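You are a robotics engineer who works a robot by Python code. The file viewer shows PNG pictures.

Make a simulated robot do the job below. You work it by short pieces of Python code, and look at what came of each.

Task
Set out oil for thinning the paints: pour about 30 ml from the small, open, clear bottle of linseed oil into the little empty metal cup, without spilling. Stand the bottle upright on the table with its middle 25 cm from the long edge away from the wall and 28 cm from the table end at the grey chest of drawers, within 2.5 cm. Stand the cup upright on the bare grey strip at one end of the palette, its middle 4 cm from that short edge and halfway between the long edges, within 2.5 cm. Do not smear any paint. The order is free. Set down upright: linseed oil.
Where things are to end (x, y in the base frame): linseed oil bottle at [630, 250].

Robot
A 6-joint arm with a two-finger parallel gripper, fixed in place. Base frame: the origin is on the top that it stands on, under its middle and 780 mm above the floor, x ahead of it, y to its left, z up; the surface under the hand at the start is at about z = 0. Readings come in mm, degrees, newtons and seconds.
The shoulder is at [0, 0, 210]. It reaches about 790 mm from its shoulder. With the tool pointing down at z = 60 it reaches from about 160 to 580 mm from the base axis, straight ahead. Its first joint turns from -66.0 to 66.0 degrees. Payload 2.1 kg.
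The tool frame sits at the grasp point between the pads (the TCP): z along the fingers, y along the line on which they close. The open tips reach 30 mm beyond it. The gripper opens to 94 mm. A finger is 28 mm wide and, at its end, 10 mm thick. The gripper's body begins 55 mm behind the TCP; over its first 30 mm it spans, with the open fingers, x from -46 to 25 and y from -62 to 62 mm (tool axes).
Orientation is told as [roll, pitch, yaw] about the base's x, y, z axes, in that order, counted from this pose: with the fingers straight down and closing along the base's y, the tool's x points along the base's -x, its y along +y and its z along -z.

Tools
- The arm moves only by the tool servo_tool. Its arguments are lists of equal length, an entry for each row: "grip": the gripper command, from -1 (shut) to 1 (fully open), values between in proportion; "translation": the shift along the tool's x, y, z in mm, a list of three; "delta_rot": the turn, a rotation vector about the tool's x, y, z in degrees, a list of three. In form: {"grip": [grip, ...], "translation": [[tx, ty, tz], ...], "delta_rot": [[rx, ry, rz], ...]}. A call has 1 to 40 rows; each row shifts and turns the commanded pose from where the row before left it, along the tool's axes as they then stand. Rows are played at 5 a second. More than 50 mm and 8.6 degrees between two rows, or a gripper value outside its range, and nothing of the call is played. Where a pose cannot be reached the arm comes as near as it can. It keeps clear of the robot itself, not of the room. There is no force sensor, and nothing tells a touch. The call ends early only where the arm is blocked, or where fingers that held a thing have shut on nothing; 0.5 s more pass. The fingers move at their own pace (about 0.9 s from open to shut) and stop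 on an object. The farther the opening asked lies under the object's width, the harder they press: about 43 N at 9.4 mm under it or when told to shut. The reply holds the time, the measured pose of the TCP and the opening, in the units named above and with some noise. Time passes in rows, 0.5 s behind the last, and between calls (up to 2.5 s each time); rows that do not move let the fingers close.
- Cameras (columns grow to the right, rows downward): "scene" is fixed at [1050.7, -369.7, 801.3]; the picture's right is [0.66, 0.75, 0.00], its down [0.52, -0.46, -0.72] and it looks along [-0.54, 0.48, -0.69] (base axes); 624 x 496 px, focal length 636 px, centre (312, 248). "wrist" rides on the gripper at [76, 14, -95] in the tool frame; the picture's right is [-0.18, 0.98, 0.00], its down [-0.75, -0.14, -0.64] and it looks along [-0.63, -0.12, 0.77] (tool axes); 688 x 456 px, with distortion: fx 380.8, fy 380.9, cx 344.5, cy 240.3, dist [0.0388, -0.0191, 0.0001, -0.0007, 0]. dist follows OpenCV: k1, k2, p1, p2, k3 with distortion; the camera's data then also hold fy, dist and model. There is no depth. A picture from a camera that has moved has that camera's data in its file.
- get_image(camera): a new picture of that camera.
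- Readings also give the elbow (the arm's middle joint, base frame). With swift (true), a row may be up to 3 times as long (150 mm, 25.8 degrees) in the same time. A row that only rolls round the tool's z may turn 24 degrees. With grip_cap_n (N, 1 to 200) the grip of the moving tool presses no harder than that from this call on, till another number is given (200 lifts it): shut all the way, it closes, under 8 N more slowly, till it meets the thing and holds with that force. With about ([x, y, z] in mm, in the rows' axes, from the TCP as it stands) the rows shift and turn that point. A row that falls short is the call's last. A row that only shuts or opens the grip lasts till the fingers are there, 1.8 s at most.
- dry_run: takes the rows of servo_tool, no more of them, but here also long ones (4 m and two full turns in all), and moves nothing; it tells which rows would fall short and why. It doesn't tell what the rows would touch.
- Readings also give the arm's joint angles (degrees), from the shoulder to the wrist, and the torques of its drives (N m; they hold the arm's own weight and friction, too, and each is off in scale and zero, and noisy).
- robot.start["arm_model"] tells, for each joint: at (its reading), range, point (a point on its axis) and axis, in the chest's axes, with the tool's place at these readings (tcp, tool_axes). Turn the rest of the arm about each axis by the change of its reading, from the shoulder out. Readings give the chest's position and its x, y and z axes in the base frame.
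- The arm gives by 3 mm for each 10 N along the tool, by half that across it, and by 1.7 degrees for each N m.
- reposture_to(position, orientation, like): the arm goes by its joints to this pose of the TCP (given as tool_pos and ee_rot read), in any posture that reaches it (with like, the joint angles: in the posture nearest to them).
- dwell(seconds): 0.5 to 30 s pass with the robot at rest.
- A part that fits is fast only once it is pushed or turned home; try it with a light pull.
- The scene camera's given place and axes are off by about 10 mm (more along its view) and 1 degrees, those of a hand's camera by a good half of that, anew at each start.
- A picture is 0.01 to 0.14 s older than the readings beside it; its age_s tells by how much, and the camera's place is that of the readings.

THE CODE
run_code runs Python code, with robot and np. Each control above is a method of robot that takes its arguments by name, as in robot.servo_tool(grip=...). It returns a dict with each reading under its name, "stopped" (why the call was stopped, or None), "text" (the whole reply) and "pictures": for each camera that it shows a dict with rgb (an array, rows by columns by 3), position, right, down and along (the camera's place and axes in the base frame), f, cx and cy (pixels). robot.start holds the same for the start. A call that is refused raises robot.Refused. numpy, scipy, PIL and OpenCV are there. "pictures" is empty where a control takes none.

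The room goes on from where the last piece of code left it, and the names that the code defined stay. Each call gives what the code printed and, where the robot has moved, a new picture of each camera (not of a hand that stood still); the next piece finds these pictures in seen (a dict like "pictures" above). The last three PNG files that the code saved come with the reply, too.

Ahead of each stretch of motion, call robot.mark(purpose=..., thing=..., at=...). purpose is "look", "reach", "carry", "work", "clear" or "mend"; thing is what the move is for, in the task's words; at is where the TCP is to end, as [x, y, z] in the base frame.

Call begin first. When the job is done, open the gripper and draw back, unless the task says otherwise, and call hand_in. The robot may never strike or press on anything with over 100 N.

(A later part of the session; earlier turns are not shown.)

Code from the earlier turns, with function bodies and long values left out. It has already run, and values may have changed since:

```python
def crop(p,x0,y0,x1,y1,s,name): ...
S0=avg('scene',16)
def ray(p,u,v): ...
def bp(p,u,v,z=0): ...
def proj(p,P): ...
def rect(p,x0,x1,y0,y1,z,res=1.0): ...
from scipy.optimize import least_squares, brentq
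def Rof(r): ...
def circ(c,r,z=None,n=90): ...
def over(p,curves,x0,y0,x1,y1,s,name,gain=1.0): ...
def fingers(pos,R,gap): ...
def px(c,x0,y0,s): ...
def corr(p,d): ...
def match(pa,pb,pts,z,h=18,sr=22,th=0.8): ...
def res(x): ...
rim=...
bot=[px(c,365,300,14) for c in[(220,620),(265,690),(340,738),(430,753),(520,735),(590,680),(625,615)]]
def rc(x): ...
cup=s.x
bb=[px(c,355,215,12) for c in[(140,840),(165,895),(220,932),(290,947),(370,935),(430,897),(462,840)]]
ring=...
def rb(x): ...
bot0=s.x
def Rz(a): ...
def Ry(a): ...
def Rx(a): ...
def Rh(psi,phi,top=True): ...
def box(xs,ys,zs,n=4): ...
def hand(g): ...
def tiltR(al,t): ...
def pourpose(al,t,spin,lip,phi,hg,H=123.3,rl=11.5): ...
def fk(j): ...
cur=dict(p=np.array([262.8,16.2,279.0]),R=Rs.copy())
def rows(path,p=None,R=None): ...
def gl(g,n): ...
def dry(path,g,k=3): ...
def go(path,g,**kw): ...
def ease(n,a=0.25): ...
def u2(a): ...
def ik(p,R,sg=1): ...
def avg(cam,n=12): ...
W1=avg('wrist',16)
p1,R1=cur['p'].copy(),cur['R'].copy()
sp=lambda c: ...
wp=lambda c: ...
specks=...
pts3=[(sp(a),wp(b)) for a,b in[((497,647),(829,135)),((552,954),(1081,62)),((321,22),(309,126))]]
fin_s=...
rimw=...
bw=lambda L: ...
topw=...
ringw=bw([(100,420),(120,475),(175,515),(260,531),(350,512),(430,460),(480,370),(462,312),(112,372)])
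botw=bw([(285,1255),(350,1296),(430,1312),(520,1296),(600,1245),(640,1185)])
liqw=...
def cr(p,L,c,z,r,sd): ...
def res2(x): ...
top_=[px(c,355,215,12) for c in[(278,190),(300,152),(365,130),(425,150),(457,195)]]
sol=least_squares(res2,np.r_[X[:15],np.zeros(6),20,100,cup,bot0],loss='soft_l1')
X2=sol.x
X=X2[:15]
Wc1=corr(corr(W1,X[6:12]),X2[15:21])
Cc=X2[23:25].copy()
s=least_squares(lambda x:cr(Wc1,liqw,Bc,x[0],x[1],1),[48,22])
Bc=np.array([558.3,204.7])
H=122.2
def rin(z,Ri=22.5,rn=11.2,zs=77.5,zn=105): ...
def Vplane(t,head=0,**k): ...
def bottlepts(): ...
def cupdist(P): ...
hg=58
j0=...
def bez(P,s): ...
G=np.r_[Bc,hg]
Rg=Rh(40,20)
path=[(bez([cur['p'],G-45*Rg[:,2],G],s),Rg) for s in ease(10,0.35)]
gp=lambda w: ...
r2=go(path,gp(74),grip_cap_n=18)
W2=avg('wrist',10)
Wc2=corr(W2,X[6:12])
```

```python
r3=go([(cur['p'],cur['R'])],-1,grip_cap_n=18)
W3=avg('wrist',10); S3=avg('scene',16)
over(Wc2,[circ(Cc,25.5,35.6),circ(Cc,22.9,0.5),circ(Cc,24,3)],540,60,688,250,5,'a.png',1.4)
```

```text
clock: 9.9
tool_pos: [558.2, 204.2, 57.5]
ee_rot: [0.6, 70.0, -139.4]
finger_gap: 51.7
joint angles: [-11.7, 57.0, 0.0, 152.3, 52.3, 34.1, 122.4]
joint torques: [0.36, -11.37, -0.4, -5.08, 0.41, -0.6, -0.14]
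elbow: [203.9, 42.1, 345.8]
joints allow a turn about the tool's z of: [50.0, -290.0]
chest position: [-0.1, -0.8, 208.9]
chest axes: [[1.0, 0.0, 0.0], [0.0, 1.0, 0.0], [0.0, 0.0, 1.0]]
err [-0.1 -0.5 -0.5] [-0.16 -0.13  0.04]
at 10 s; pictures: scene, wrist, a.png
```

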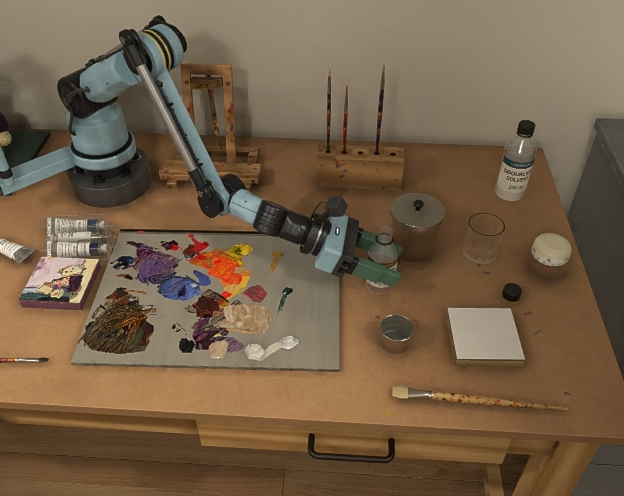

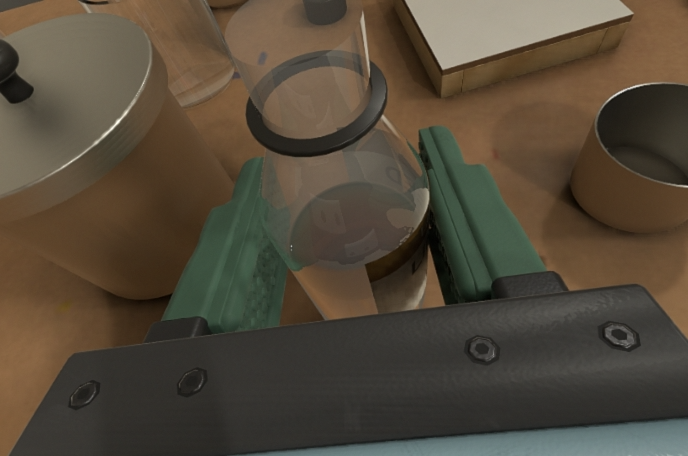

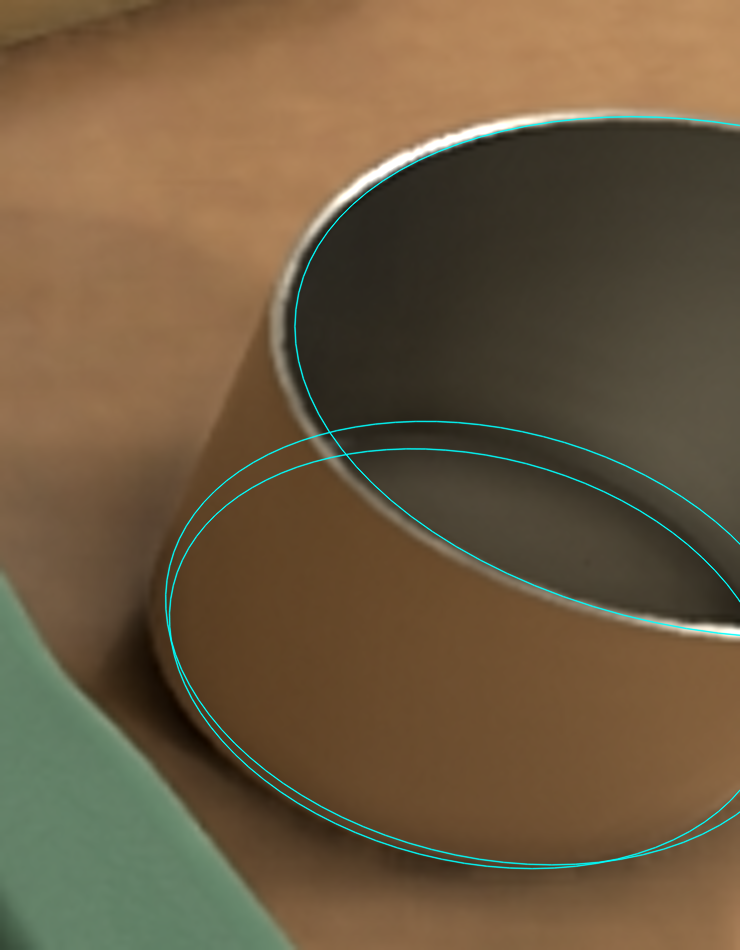

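```python
W3b=avg('wrist',10); Wc3=corr(W3b,X[6:12])
print(np.abs(W3b['rgb']-W3['rgb']).mean(), np.abs(W3b['rgb']-W3['rgb']).max())
over(Wc3,[circ(Bc,23.4,58)]+fingers(G,Rg,51.7),170,90,540,350,4,'a.png',1.7)
over(corr(S3,X[:6]),[],340,210,420,305,10,'b.png',1.5)
print(robot.get_image(camera='wrist')['text'])
```

```text
2.318494789541684 7.400000000000006
taken
at 10 s; pictures: a.png, b.png
```

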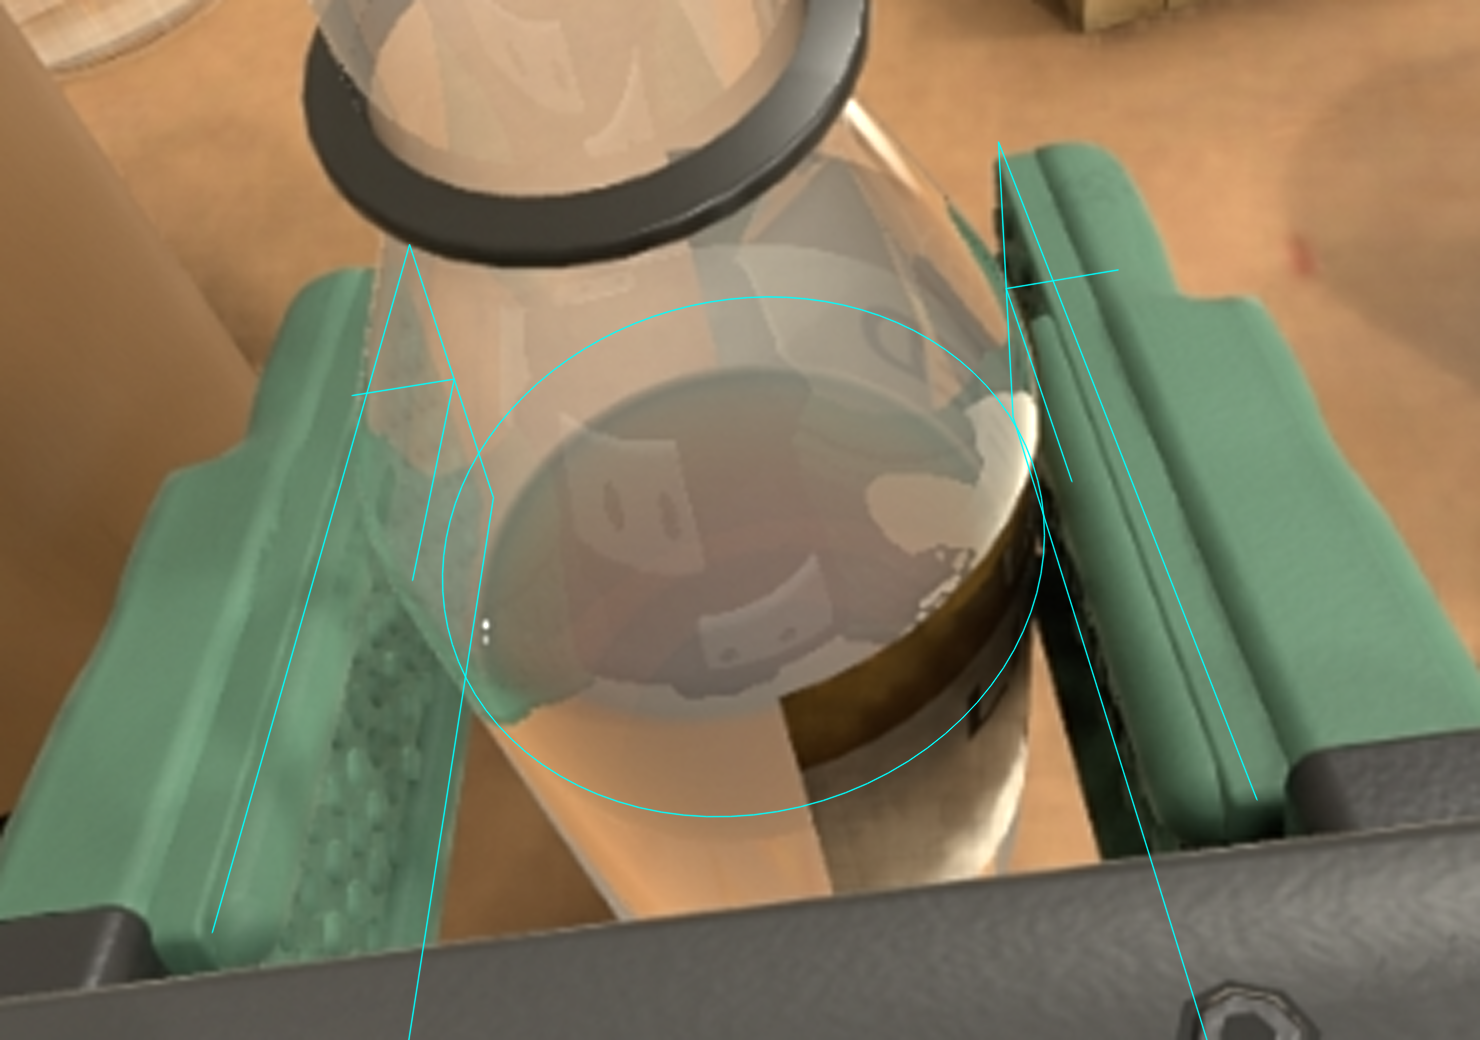

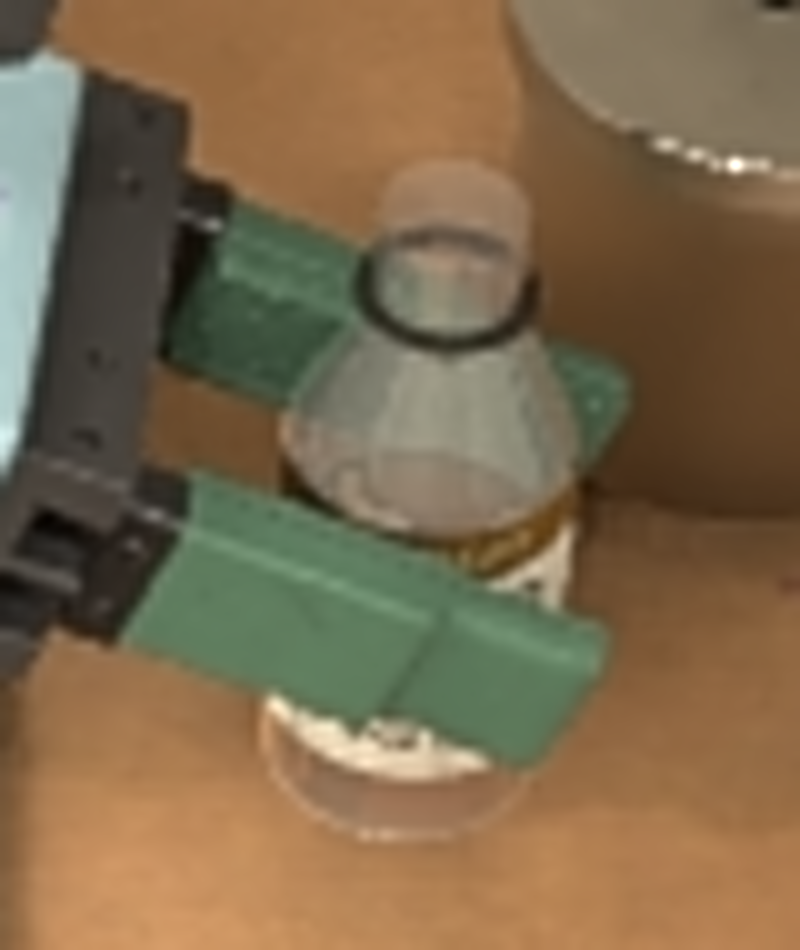

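```python
AL=75;PS=25
def pp(t,lz,back=7,al=AL,ps=PS):
    T=tiltR(al,t); return np.r_[Cc-back*u2(al),lz]-T@np.r_[12*u2(al),H-hg],T@Rh(ps,20)
BP=(bottlepts()-[0,0,hg])@Rg
def cyl(P,c,r,h): return np.hypot(np.maximum(np.linalg.norm(P[:,:2]-c,axis=1)-r,0),np.maximum(P[:,2]-h,0)).min()
def chk(path,g=52,held=True):
    HP=np.vstack(list(hand(g).values()))
    for p,R in path:
        h=HP@R.T+p; b=BP@R.T+p; a=np.vstack([h,b]); tl=np.degrees(np.arccos(np.clip((R@Rg.T)[2,2],-1,1)))
        print(p.round(),'tilt',round(tl,1),'minz',int(h[:,2].min()),int(b[:,2].min()),'cup',int(cupdist(h)),int(cupdist(b)),'pot',int(cyl(a,[528,320],47,100)),ik(p,R).round())
pe,Re=pp(74,69)
sm=lambda x:(lambda y:y*y*(3-2*y))(np.clip(x,0,1))
path=[]
for s in ease(26,0.25):
    k=sm((s-0.1)/0.9*0.8)/sm(0.8)
    path.append((bez([G,G+[0,0,75],[590,70,125],pe+[-8,-12,22],pe],s),tiltR(AL,74*k)@Rh(40+(PS-40)*k,20)))
chk(path); dry(path,-1,99)
```

```text
[558. 205.  58.] tilt 0.0 minz 33 0 cup 58 74 pot 27 [-12.  57.   0. 152.  52.  34. 122.]
[558. 205.  60.] tilt 0.0 minz 36 2 cup 58 74 pot 27 [-12.  56.   0. 152.  53.  34. 122.]
[558. 204.  65.] tilt 0.0 minz 40 7 cup 58 74 pot 27 [-12.  55.   0. 151.  53.  34. 122.]
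[559. 202.  73.] tilt 0.0 minz 48 14 cup 58 73 pot 29 [-11.  54.   0. 150.  53.  34. 122.]
[560. 198.  82.] tilt 0.0 minz 57 23 cup 57 70 pot 33 [-11.  52.   0. 149.  53.  35. 121.]
[562. 191.  91.] tilt 0.3 minz 66 32 cup 56 64 pot 40 [-10.  50.   0. 147.  54.  36. 121.]
[565. 181.  99.] tilt 1.6 minz 74 40 cup 55 57 pot 50 [ -9.  48.   0. 145.  52.  37. 121.]
[568. 170. 104.] tilt 3.7 minz 78 45 cup 54 50 pot 63 [ -8.  46.   0. 143.  50.  38. 121.]
[573. 158. 108.] tilt 6.6 minz 80 48 cup 54 44 pot 76 [ -7.  45.   0. 141.  47.  39. 122.]
[577. 145. 111.] tilt 10.2 minz 80 49 cup 55 39 pot 90 [ -6.  44.   0. 139.  43.  40. 123.]
[583. 132. 111.] tilt 14.3 minz 78 49 cup 56 37 pot 105 [ -5.  43.   0. 136.  37.  40. 125.]
[588. 119. 111.] tilt 18.9 minz 75 48 cup 56 37 pot 118 [ -5.  42.   0. 134.  32.  41. 126.]
[594. 107. 109.] tilt 23.9 minz 70 46 cup 54 41 pot 131 [ -5.  42.   0. 132.  25.  42. 129.]
[600.  96. 106.] tilt 29.2 minz 65 44 cup 48 46 pot 137 [ -5.  43.   0. 130.  18.  43. 131.]
[607.  87. 102.] tilt 34.8 minz 59 41 cup 43 49 pot 141 [ -6.  44.   0. 128.  11.  44. 134.]
[613.  79.  98.] tilt 40.4 minz 53 38 cup 37 52 pot 145 [ -7.  45.   0. 127.   4.  45. 136.]
[618.  72.  93.] tilt 46.0 minz 46 36 cup 30 51 pot 148 [ -7.  47.   0. 125.  -4.  46. 139.]
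[624.  67.  88.] tilt 51.6 minz 40 33 cup 25 48 pot 149 [ -9.  49.   0. 124. -11.  48. 141.]
[629.  64.  82.] tilt 57.0 minz 34 31 cup 23 43 pot 143 [-10.  52.   0. 124. -17.  50. 143.]
[634.  62.  77.] tilt 62.1 minz 28 29 cup 25 37 pot 132 [-11.  54.   0. 123. -23.  52. 145.]
[637.  62.  72.] tilt 66.5 minz 23 27 cup 27 31 pot 120 [-12.  57.   0. 123. -28.  53. 146.]
[640.  62.  68.] tilt 69.9 minz 19 26 cup 27 27 pot 110 [-13.  59.   0. 123. -32.  55. 146.]
[641.  63.  65.] tilt 72.2 minz 17 25 cup 27 23 pot 103 [-14.  60.   0. 122. -34.  56. 147.]
[642.  64.  64.] tilt 73.4 minz 16 24 cup 27 21 pot 100 [-14.  61.   0. 122. -36.  57. 147.]
[642.  64.  63.] tilt 73.9 minz 15 24 cup 26 20 pot 98 [-14.  61.   0. 122. -36.  57. 147.]
[642.  64.  63.] tilt 74.0 minz 15 24 cup 26 20 pot 98 [-14.  61.   0. 122. -36.  57. 147.]
max step 14.015179613625314 5.75243276520379
[558.3  204.7   58.34] [-11.69  56.7    0.   152.07  52.5   34.18 122.41]
[641.84  64.37  62.84] [-14.37  61.3    0.   122.39 -36.23  56.79 146.92]
every row is in reach
at 10 s; pictures: scene, wrist
```

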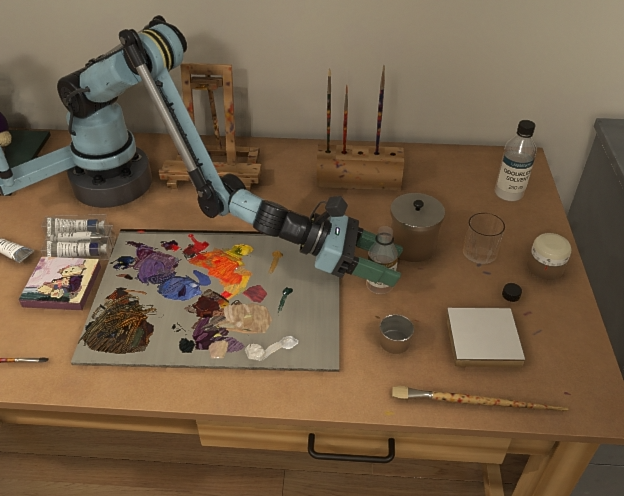

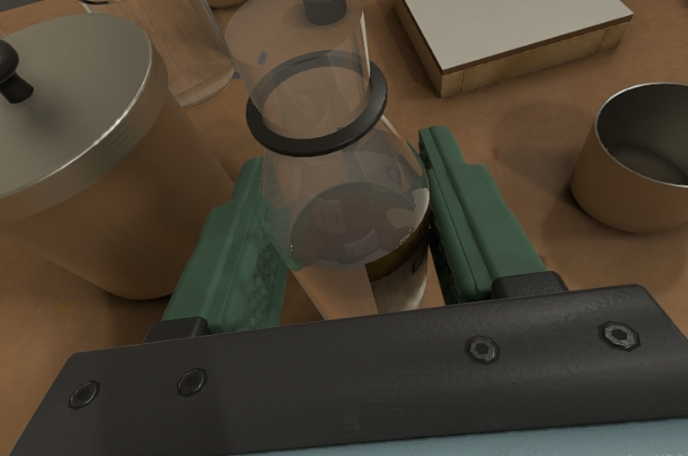

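```python
pe,Re=pp(72,72)
path=[]
for s in ease(28,0.25):
    k=sm((s-0.1)/0.9*0.8)/sm(0.8)
    path.append((bez([G,G+[0,0,75],[590,70,125],pe+[-8,-12,22],pe],s),tiltR(AL,72*k)@Rh(40+(PS-40)*k,20)))
robot.mark(purpose='carry',thing='linseed oil bottle',at=pe.tolist())
r4=go(path,-1)
def look(t=None):
    W=corr(avg('wrist',8),X[6:12]); S=corr(avg('scene',16),X[:6]); return W,S
def bcurves():
    T=cur['R']@Rg.T
    return [(circ([0,0],r,z)-[0,0,hg])@T.T+cur['p'] for r,z in[(23.2,1.5),(14.9,105.4),(12,H)]]
W4,S4=look()
over(S4,bcurves()+[circ(Cc,25.5,35.6)],310,270,440,380,9,'a.png',1.5)
```

```text
clock: 15.9
tool_pos: [641.8, 62.9, 63.1]
ee_rot: [47.2, 4.5, -120.1]
finger_gap: 51.7
joint angles: [-13.9, 60.6, 0.0, 123.1, -34.7, 55.5, 147.1]
joint torques: [-0.07, -13.28, -0.33, -7.14, -0.73, -0.7, -0.04]
elbow: [208.5, 52.4, 333.7]
joints allow a turn about the tool's z of: [20.0, -320.0]
chest position: [-0.1, -0.8, 208.9]
chest axes: [[1.0, 0.0, 0.0], [0.0, 1.0, 0.0], [0.0, 0.0, 1.0]]
err [-0.11 -1.72 -0.47] [-0.26 -0.12  0.12]
at 16 s; pictures: scene, wrist, a.png
```

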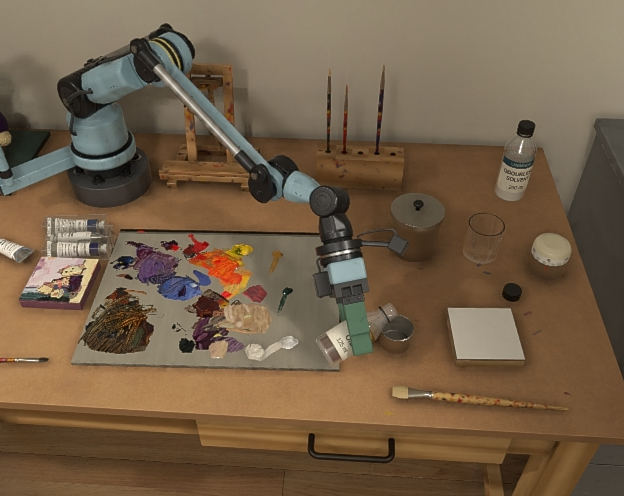

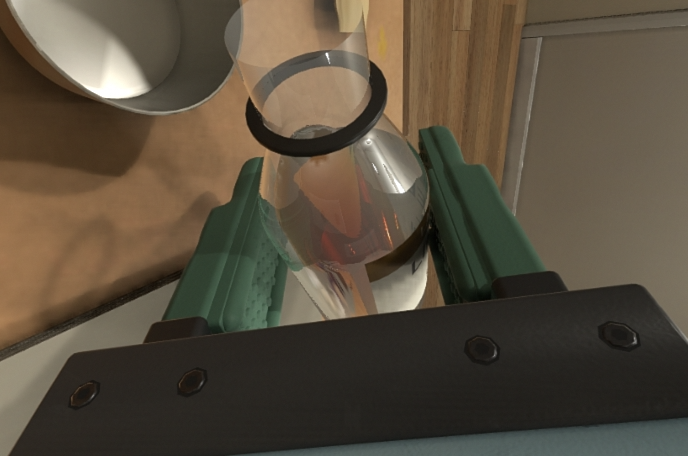

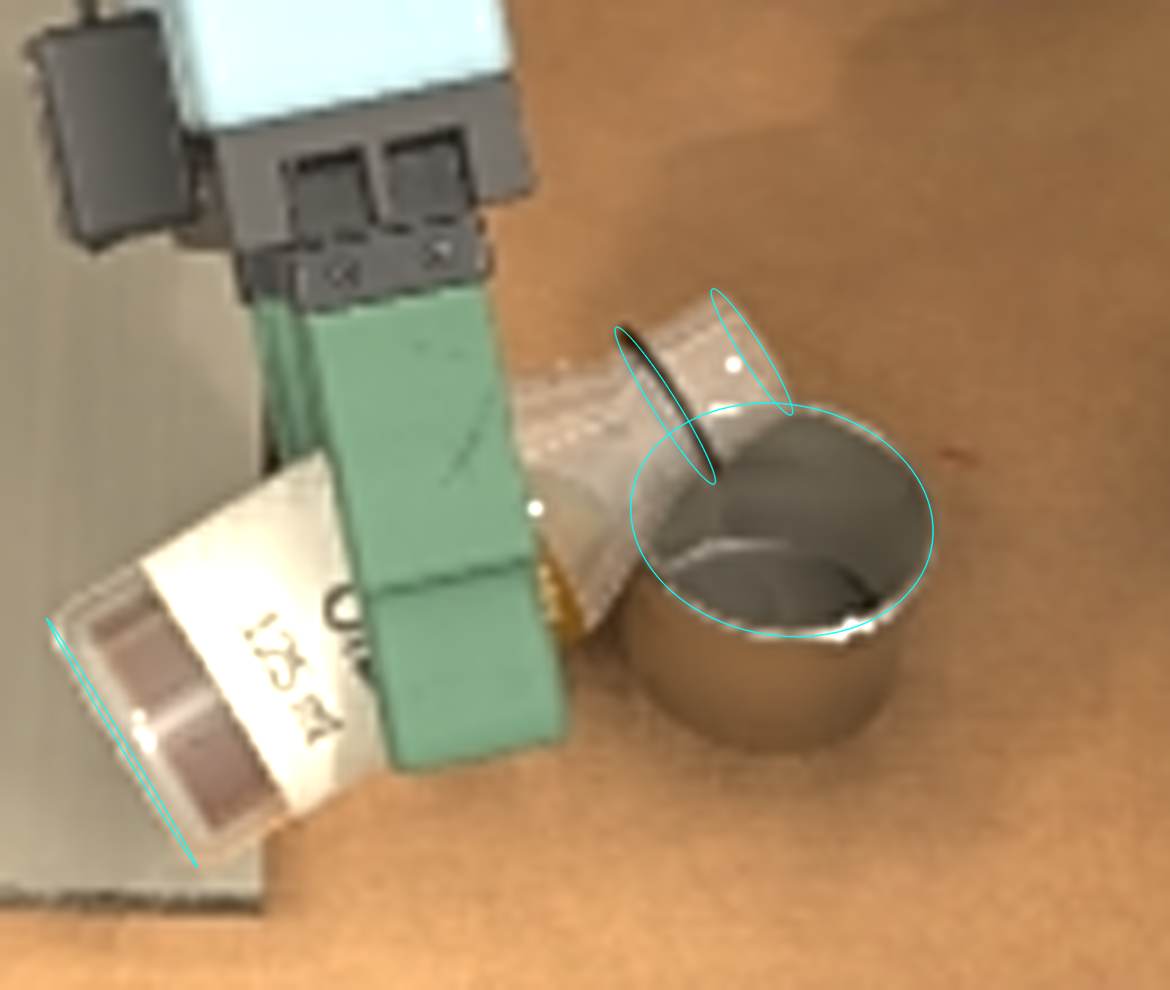

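```python
lip=np.r_[Cc-7*u2(AL),72]
over(W4,[circ(Cc,25.5,35.6),circ(Cc,24.3,3),circ(Cc,24.5,17),np.array([lip,[lip[0],lip[1],1]])],0,0,400,220,3,'a.png',1.2)
over(S4,[],312,295,420,370,12,'b.png',1.5)
```

```text
at 16 s; pictures: a.png, b.png
```

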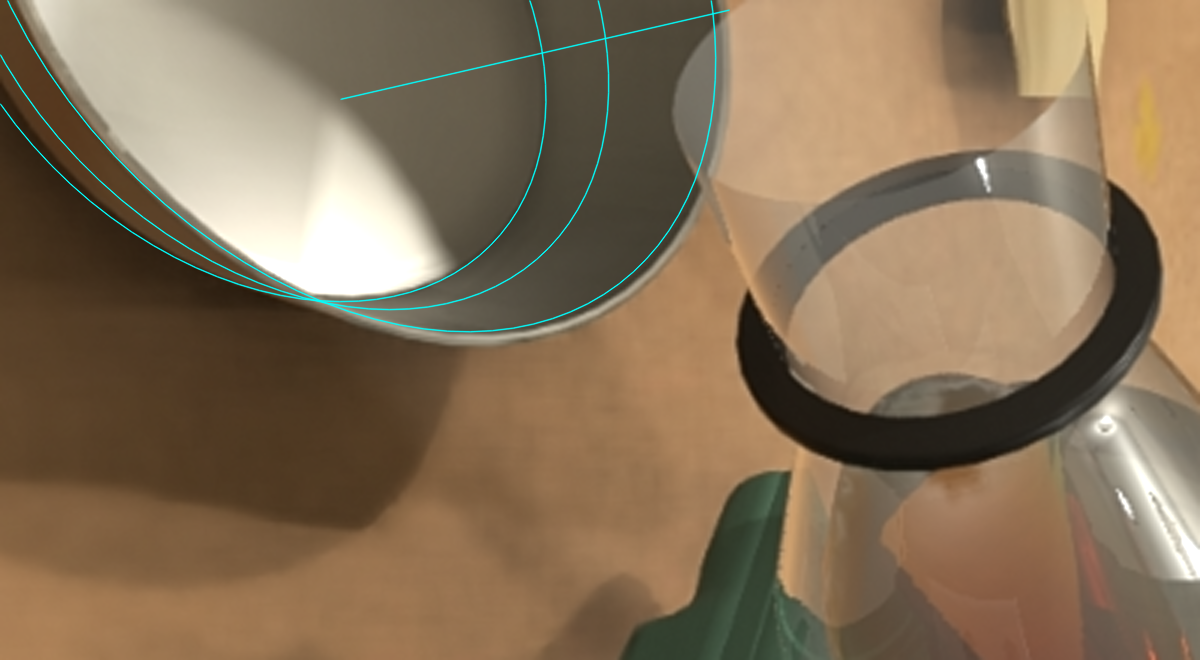

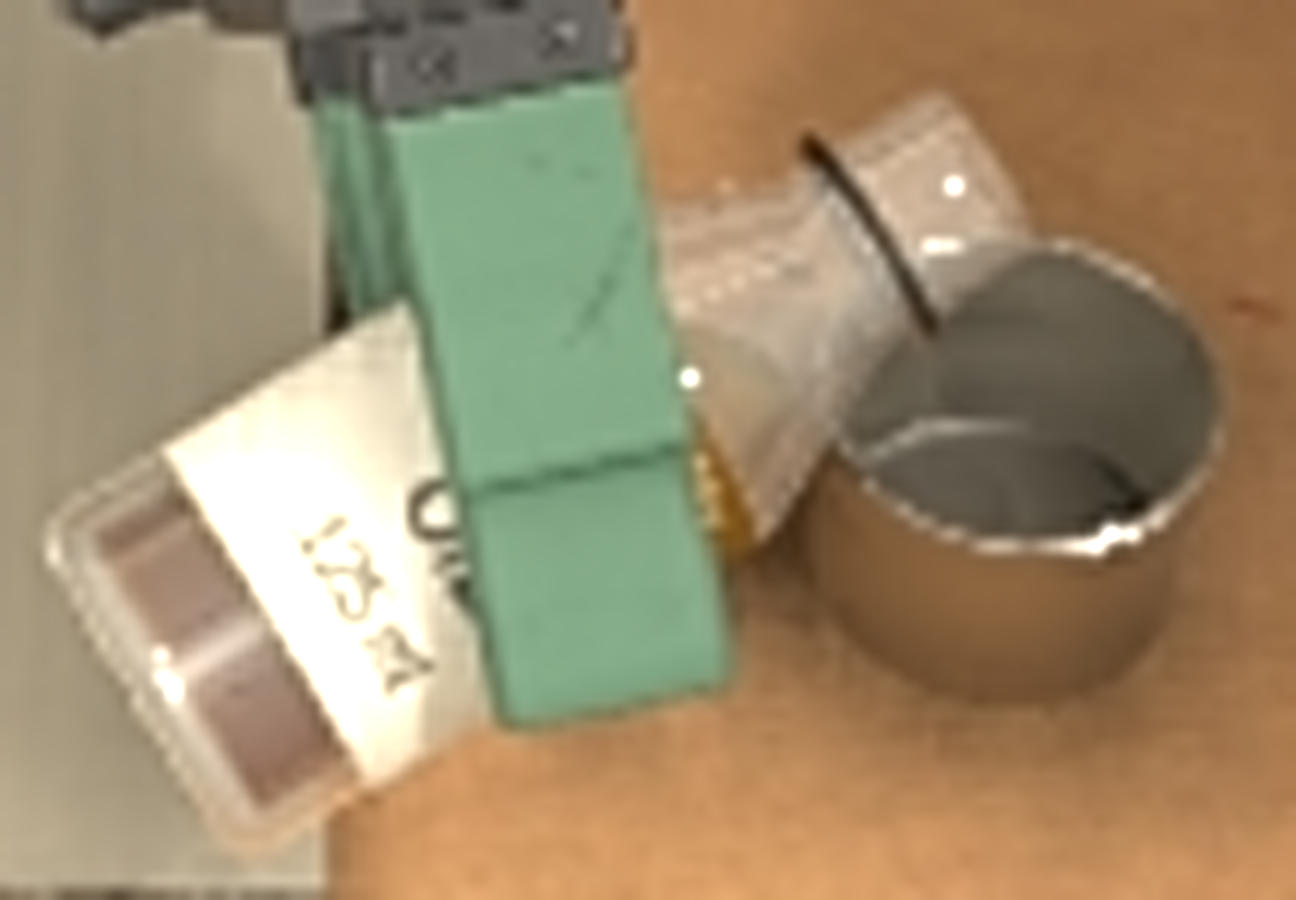

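```python
lz=lambda t:float(np.interp(t,[72,80,84,88],[72,62,57,55]))
bk=lambda t:float(np.interp(t,[72,80],[7,5]))
ts=[72.5,73.7,75.2,76.7,78,79.1,80,80.7,81.3,81.9,82.4,82.9,83.3,83.7,83.9,84]
path=[pp(t,lz(t),bk(t)) for t in ts]
chk(path[::5])
robot.mark(purpose='work',thing='linseed oil bottle, pouring into the metal cup',at=path[-1][0].tolist())
r5=go(path,-1)
W5,S5=look()
over(W5,[],0,0,400,220,3,'a.png',1.3)
over(S5,[],340,295,425,365,12,'b.png',1.5)
```

```text
[642.  65.  64.] tilt 72.5 minz 15 23 cup 25 21 pot 101 [-14.  61.   0. 123. -35.  56. 147.]
[642.  66.  63.] tilt 79.1 minz 15 28 cup 28 17 pot 88 [-16.  63.   0. 121. -40.  60. 146.]
[642.  66.  62.] tilt 82.4 minz 14 31 cup 29 16 pot 83 [-16.  65.   0. 121. -43.  61. 146.]
[642.  66.  62.] tilt 84.0 minz 14 32 cup 30 15 pot 81 [-17.  65.   0. 120. -44.  62. 145.]
clock: 19.6
tool_pos: [641.3, 66.3, 62.5]
ee_rot: [50.2, -6.8, -120.2]
finger_gap: 51.7
joint angles: [-16.6, 65.2, 0.0, 120.9, -44.0, 61.9, 145.2]
joint torques: [0.18, -13.71, -0.38, -7.37, -0.85, -0.43, -0.07]
elbow: [217.5, 66.3, 313.7]
joints allow a turn about the tool's z of: [20.0, -310.0]
chest position: [-0.1, -0.8, 208.9]
chest axes: [[1.0, 0.0, 0.0], [0.0, 1.0, 0.0], [0.0, 0.0, 1.0]]
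err [-1.04  0.07  0.28] [ 0.06 -0.12  0.11]
at 20 s; pictures: scene, wrist, a.png, b.png
```

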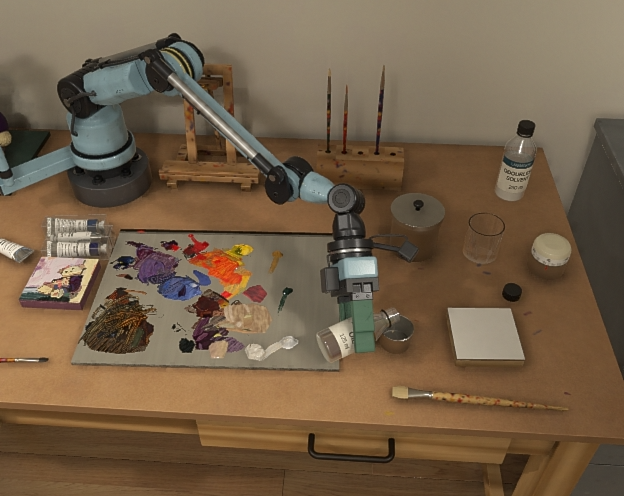

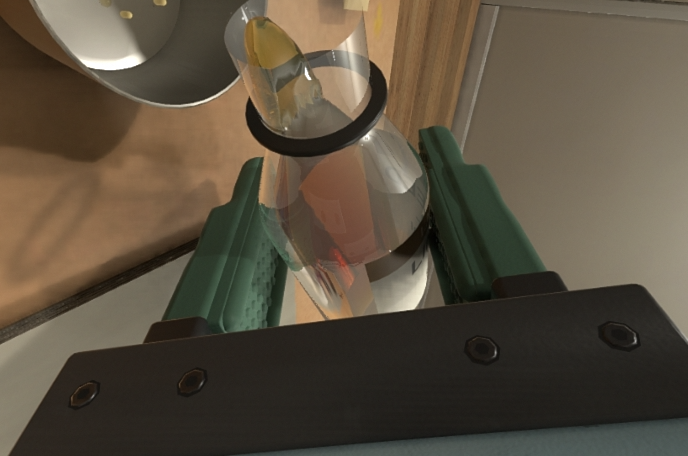

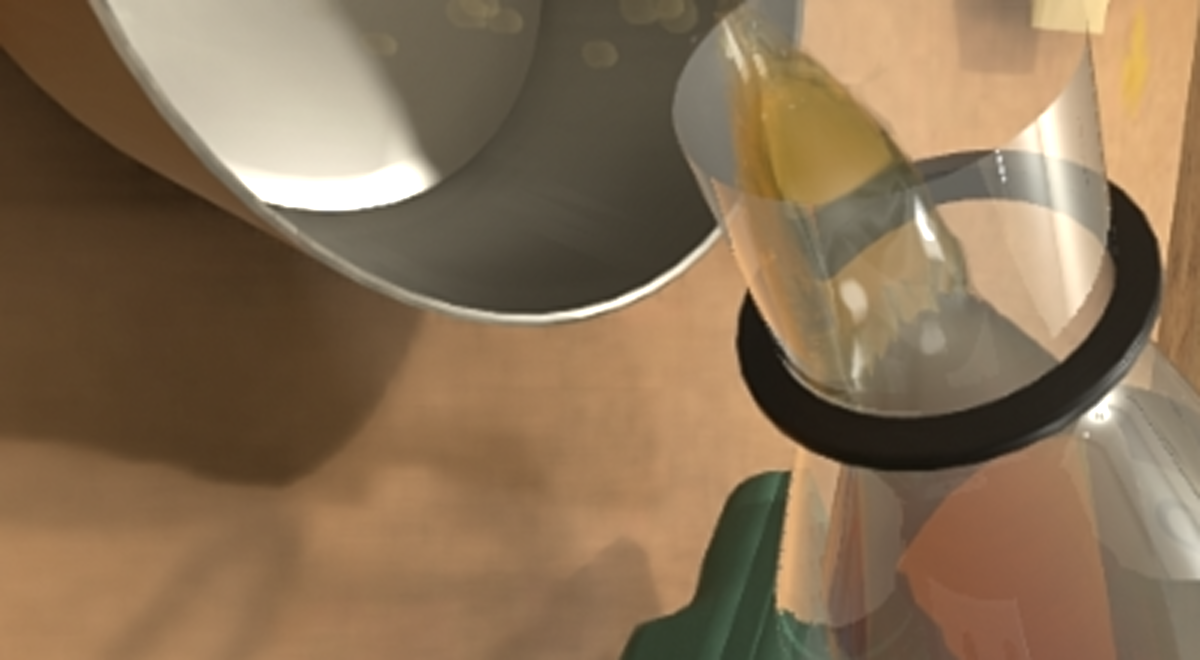

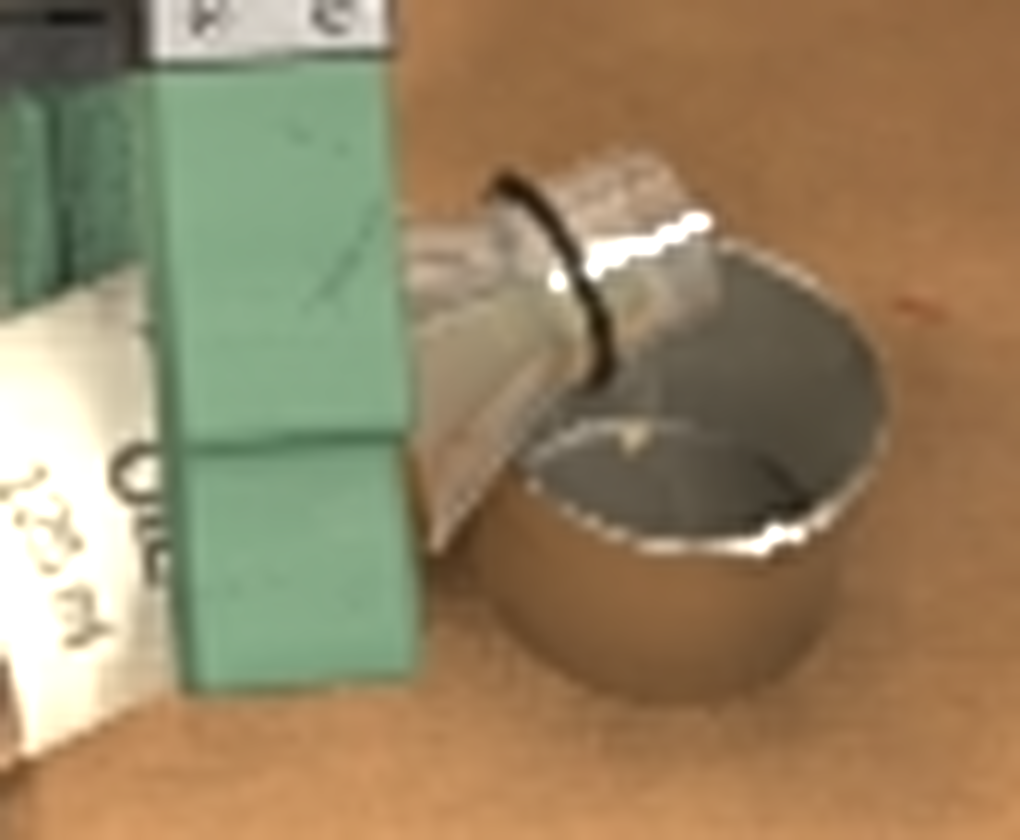

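```python
def one():
    return corr(robot.get_image(camera='wrist')['pictures']['wrist'],X[6:12]),corr(robot.get_image(camera='scene')['pictures']['scene'],X[:6])
W6,S6=one()
over(W6,[],0,0,400,220,3,'a.png',1.3)
over(S6,[],340,295,425,365,12,'b.png',1.5)
```

```text
at 20 s; pictures: a.png, b.png
```

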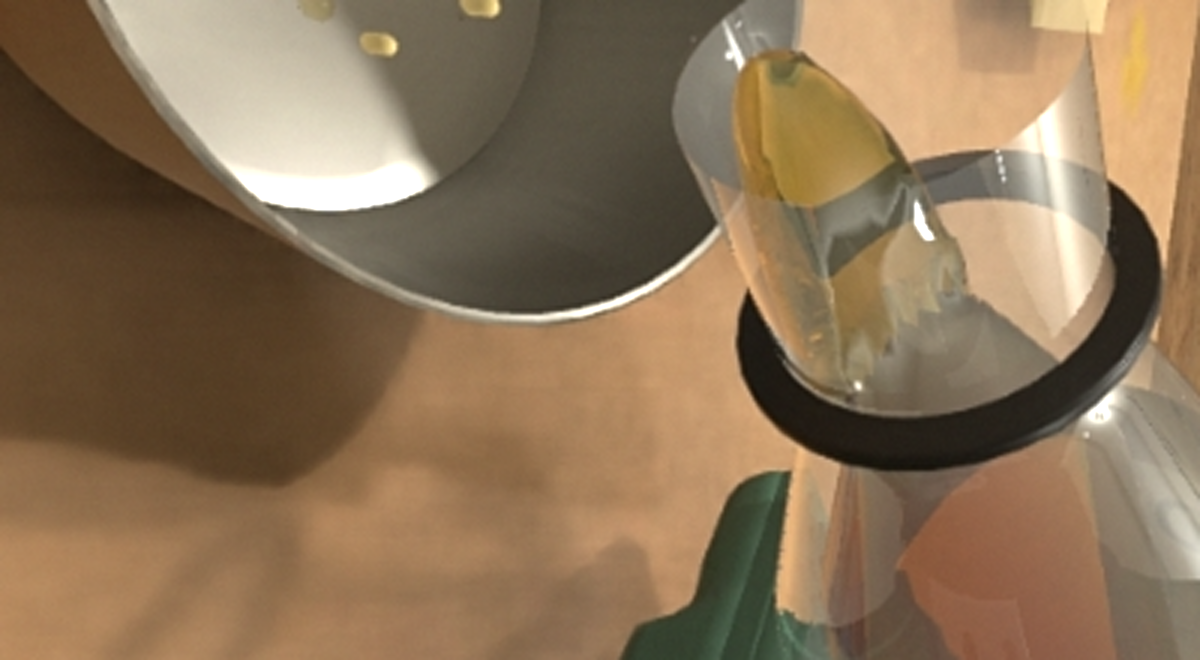

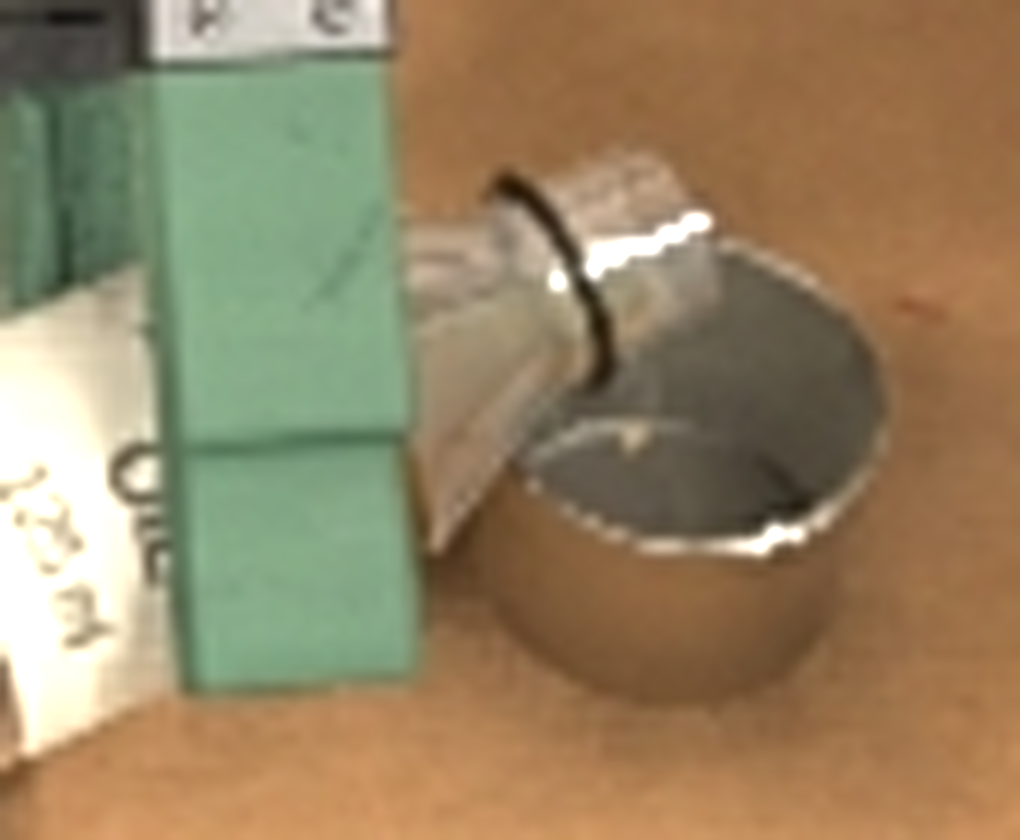

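```python
ts=[84.3,84.8,85.3,85.8,86.3,86.7,86.9,87]
path=[pp(t,lz(t),bk(t)) for t in ts]
r6=go(path,-1)
W6,S6=one()
over(W6,[],0,0,400,220,3,'a.png',1.3)
over(S6,[],340,295,425,365,12,'b.png',1.5)
```

```text
clock: 21.7
tool_pos: [641.4, 65.4, 65.5]
ee_rot: [50.7, -9.9, -120.2]
finger_gap: 51.7
joint angles: [-17.1, 66.1, 0.0, 119.7, -45.8, 63.7, 144.0]
joint torques: [-0.17, -13.65, -0.39, -7.57, -0.95, -0.33, -0.11]
elbow: [217.7, 66.5, 310.3]
joints allow a turn about the tool's z of: [20.0, -310.0]
chest position: [-0.1, -0.8, 208.9]
chest axes: [[1.0, 0.0, 0.0], [0.0, 1.0, 0.0], [0.0, 0.0, 1.0]]
err [-1.03 -1.18  1.38] [0.03 0.24 0.18]
at 22 s; pictures: scene, wrist, a.png, b.png
```

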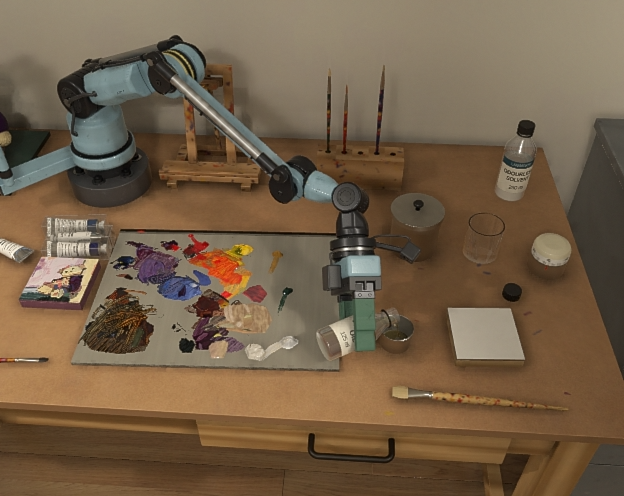

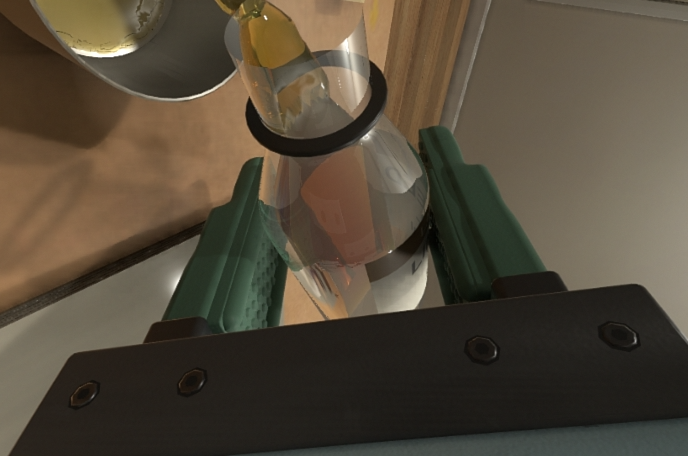

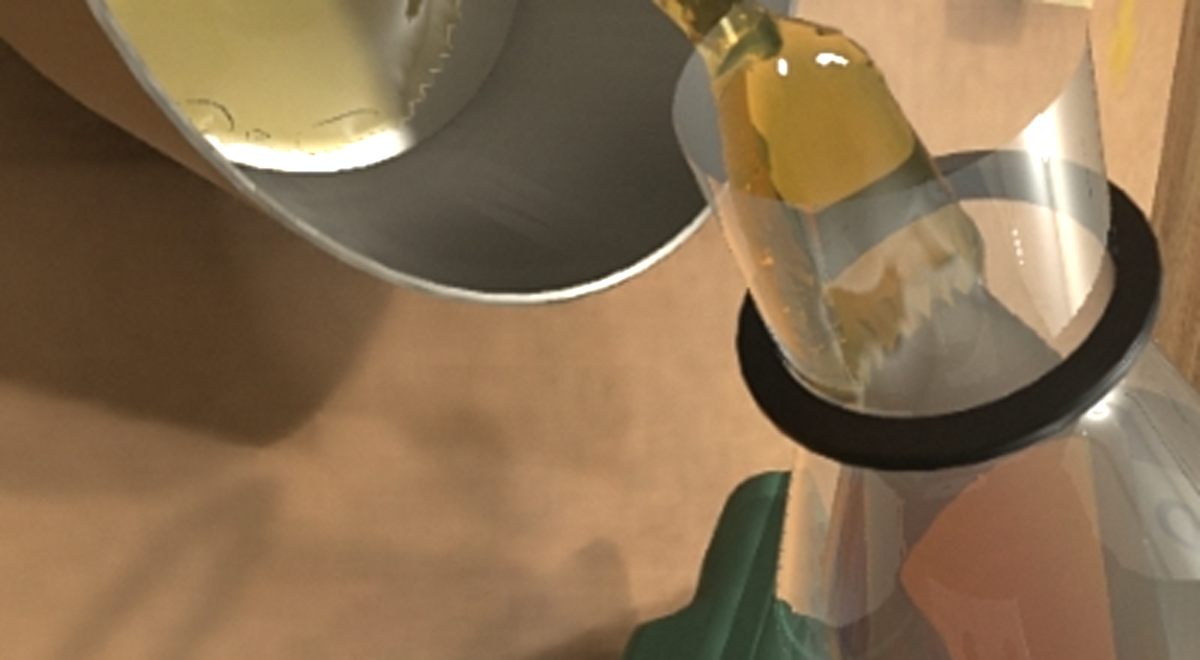

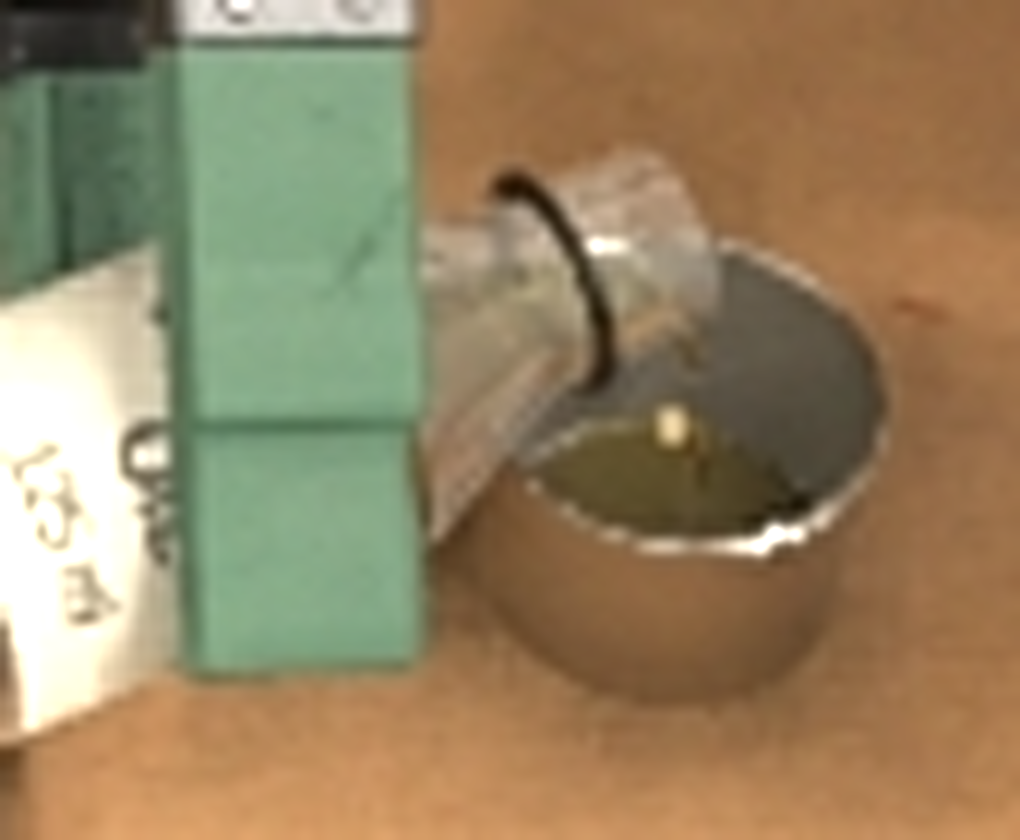

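```python
ts=[87.2,87.5,87.8,88.1,88.3,88.4,88.5]
path=[pp(t,lz(t),bk(t)) for t in ts]
r7=go(path,-1)
W7,S7=one()
over(W7,[],0,0,400,220,3,'a.png',1.3)
over(S7,[],365,300,425,360,14,'b.png',1.6)
over(S7,[circ(Cc,24.5,z) for z in(2,10,18)]+[circ(Cc,25.5,35.6)],365,300,425,360,14,'c.png',1.6)
```

```text
clock: 25.8
tool_pos: [642.2, 66.5, 65.6]
ee_rot: [51.3, -11.1, -120.4]
finger_gap: 51.6
joint angles: [-17.5, 66.7, 0.0, 119.6, -47.2, 64.2, 143.9]
joint torques: [0.27, -14.1, -0.4, -7.28, -0.89, -0.39, -0.08]
elbow: [219.5, 71.9, 310.0]
joints allow a turn about the tool's z of: [20.0, -310.0]
chest position: [-0.1, -0.8, 208.9]
chest axes: [[1.0, 0.0, 0.0], [0.0, 1.0, 0.0], [0.0, 0.0, 1.0]]
err [-0.3  -0.32  0.28] [ 0.15 -0.05  0.09]
at 26 s; pictures: scene, wrist, a.png, b.png, c.png
```

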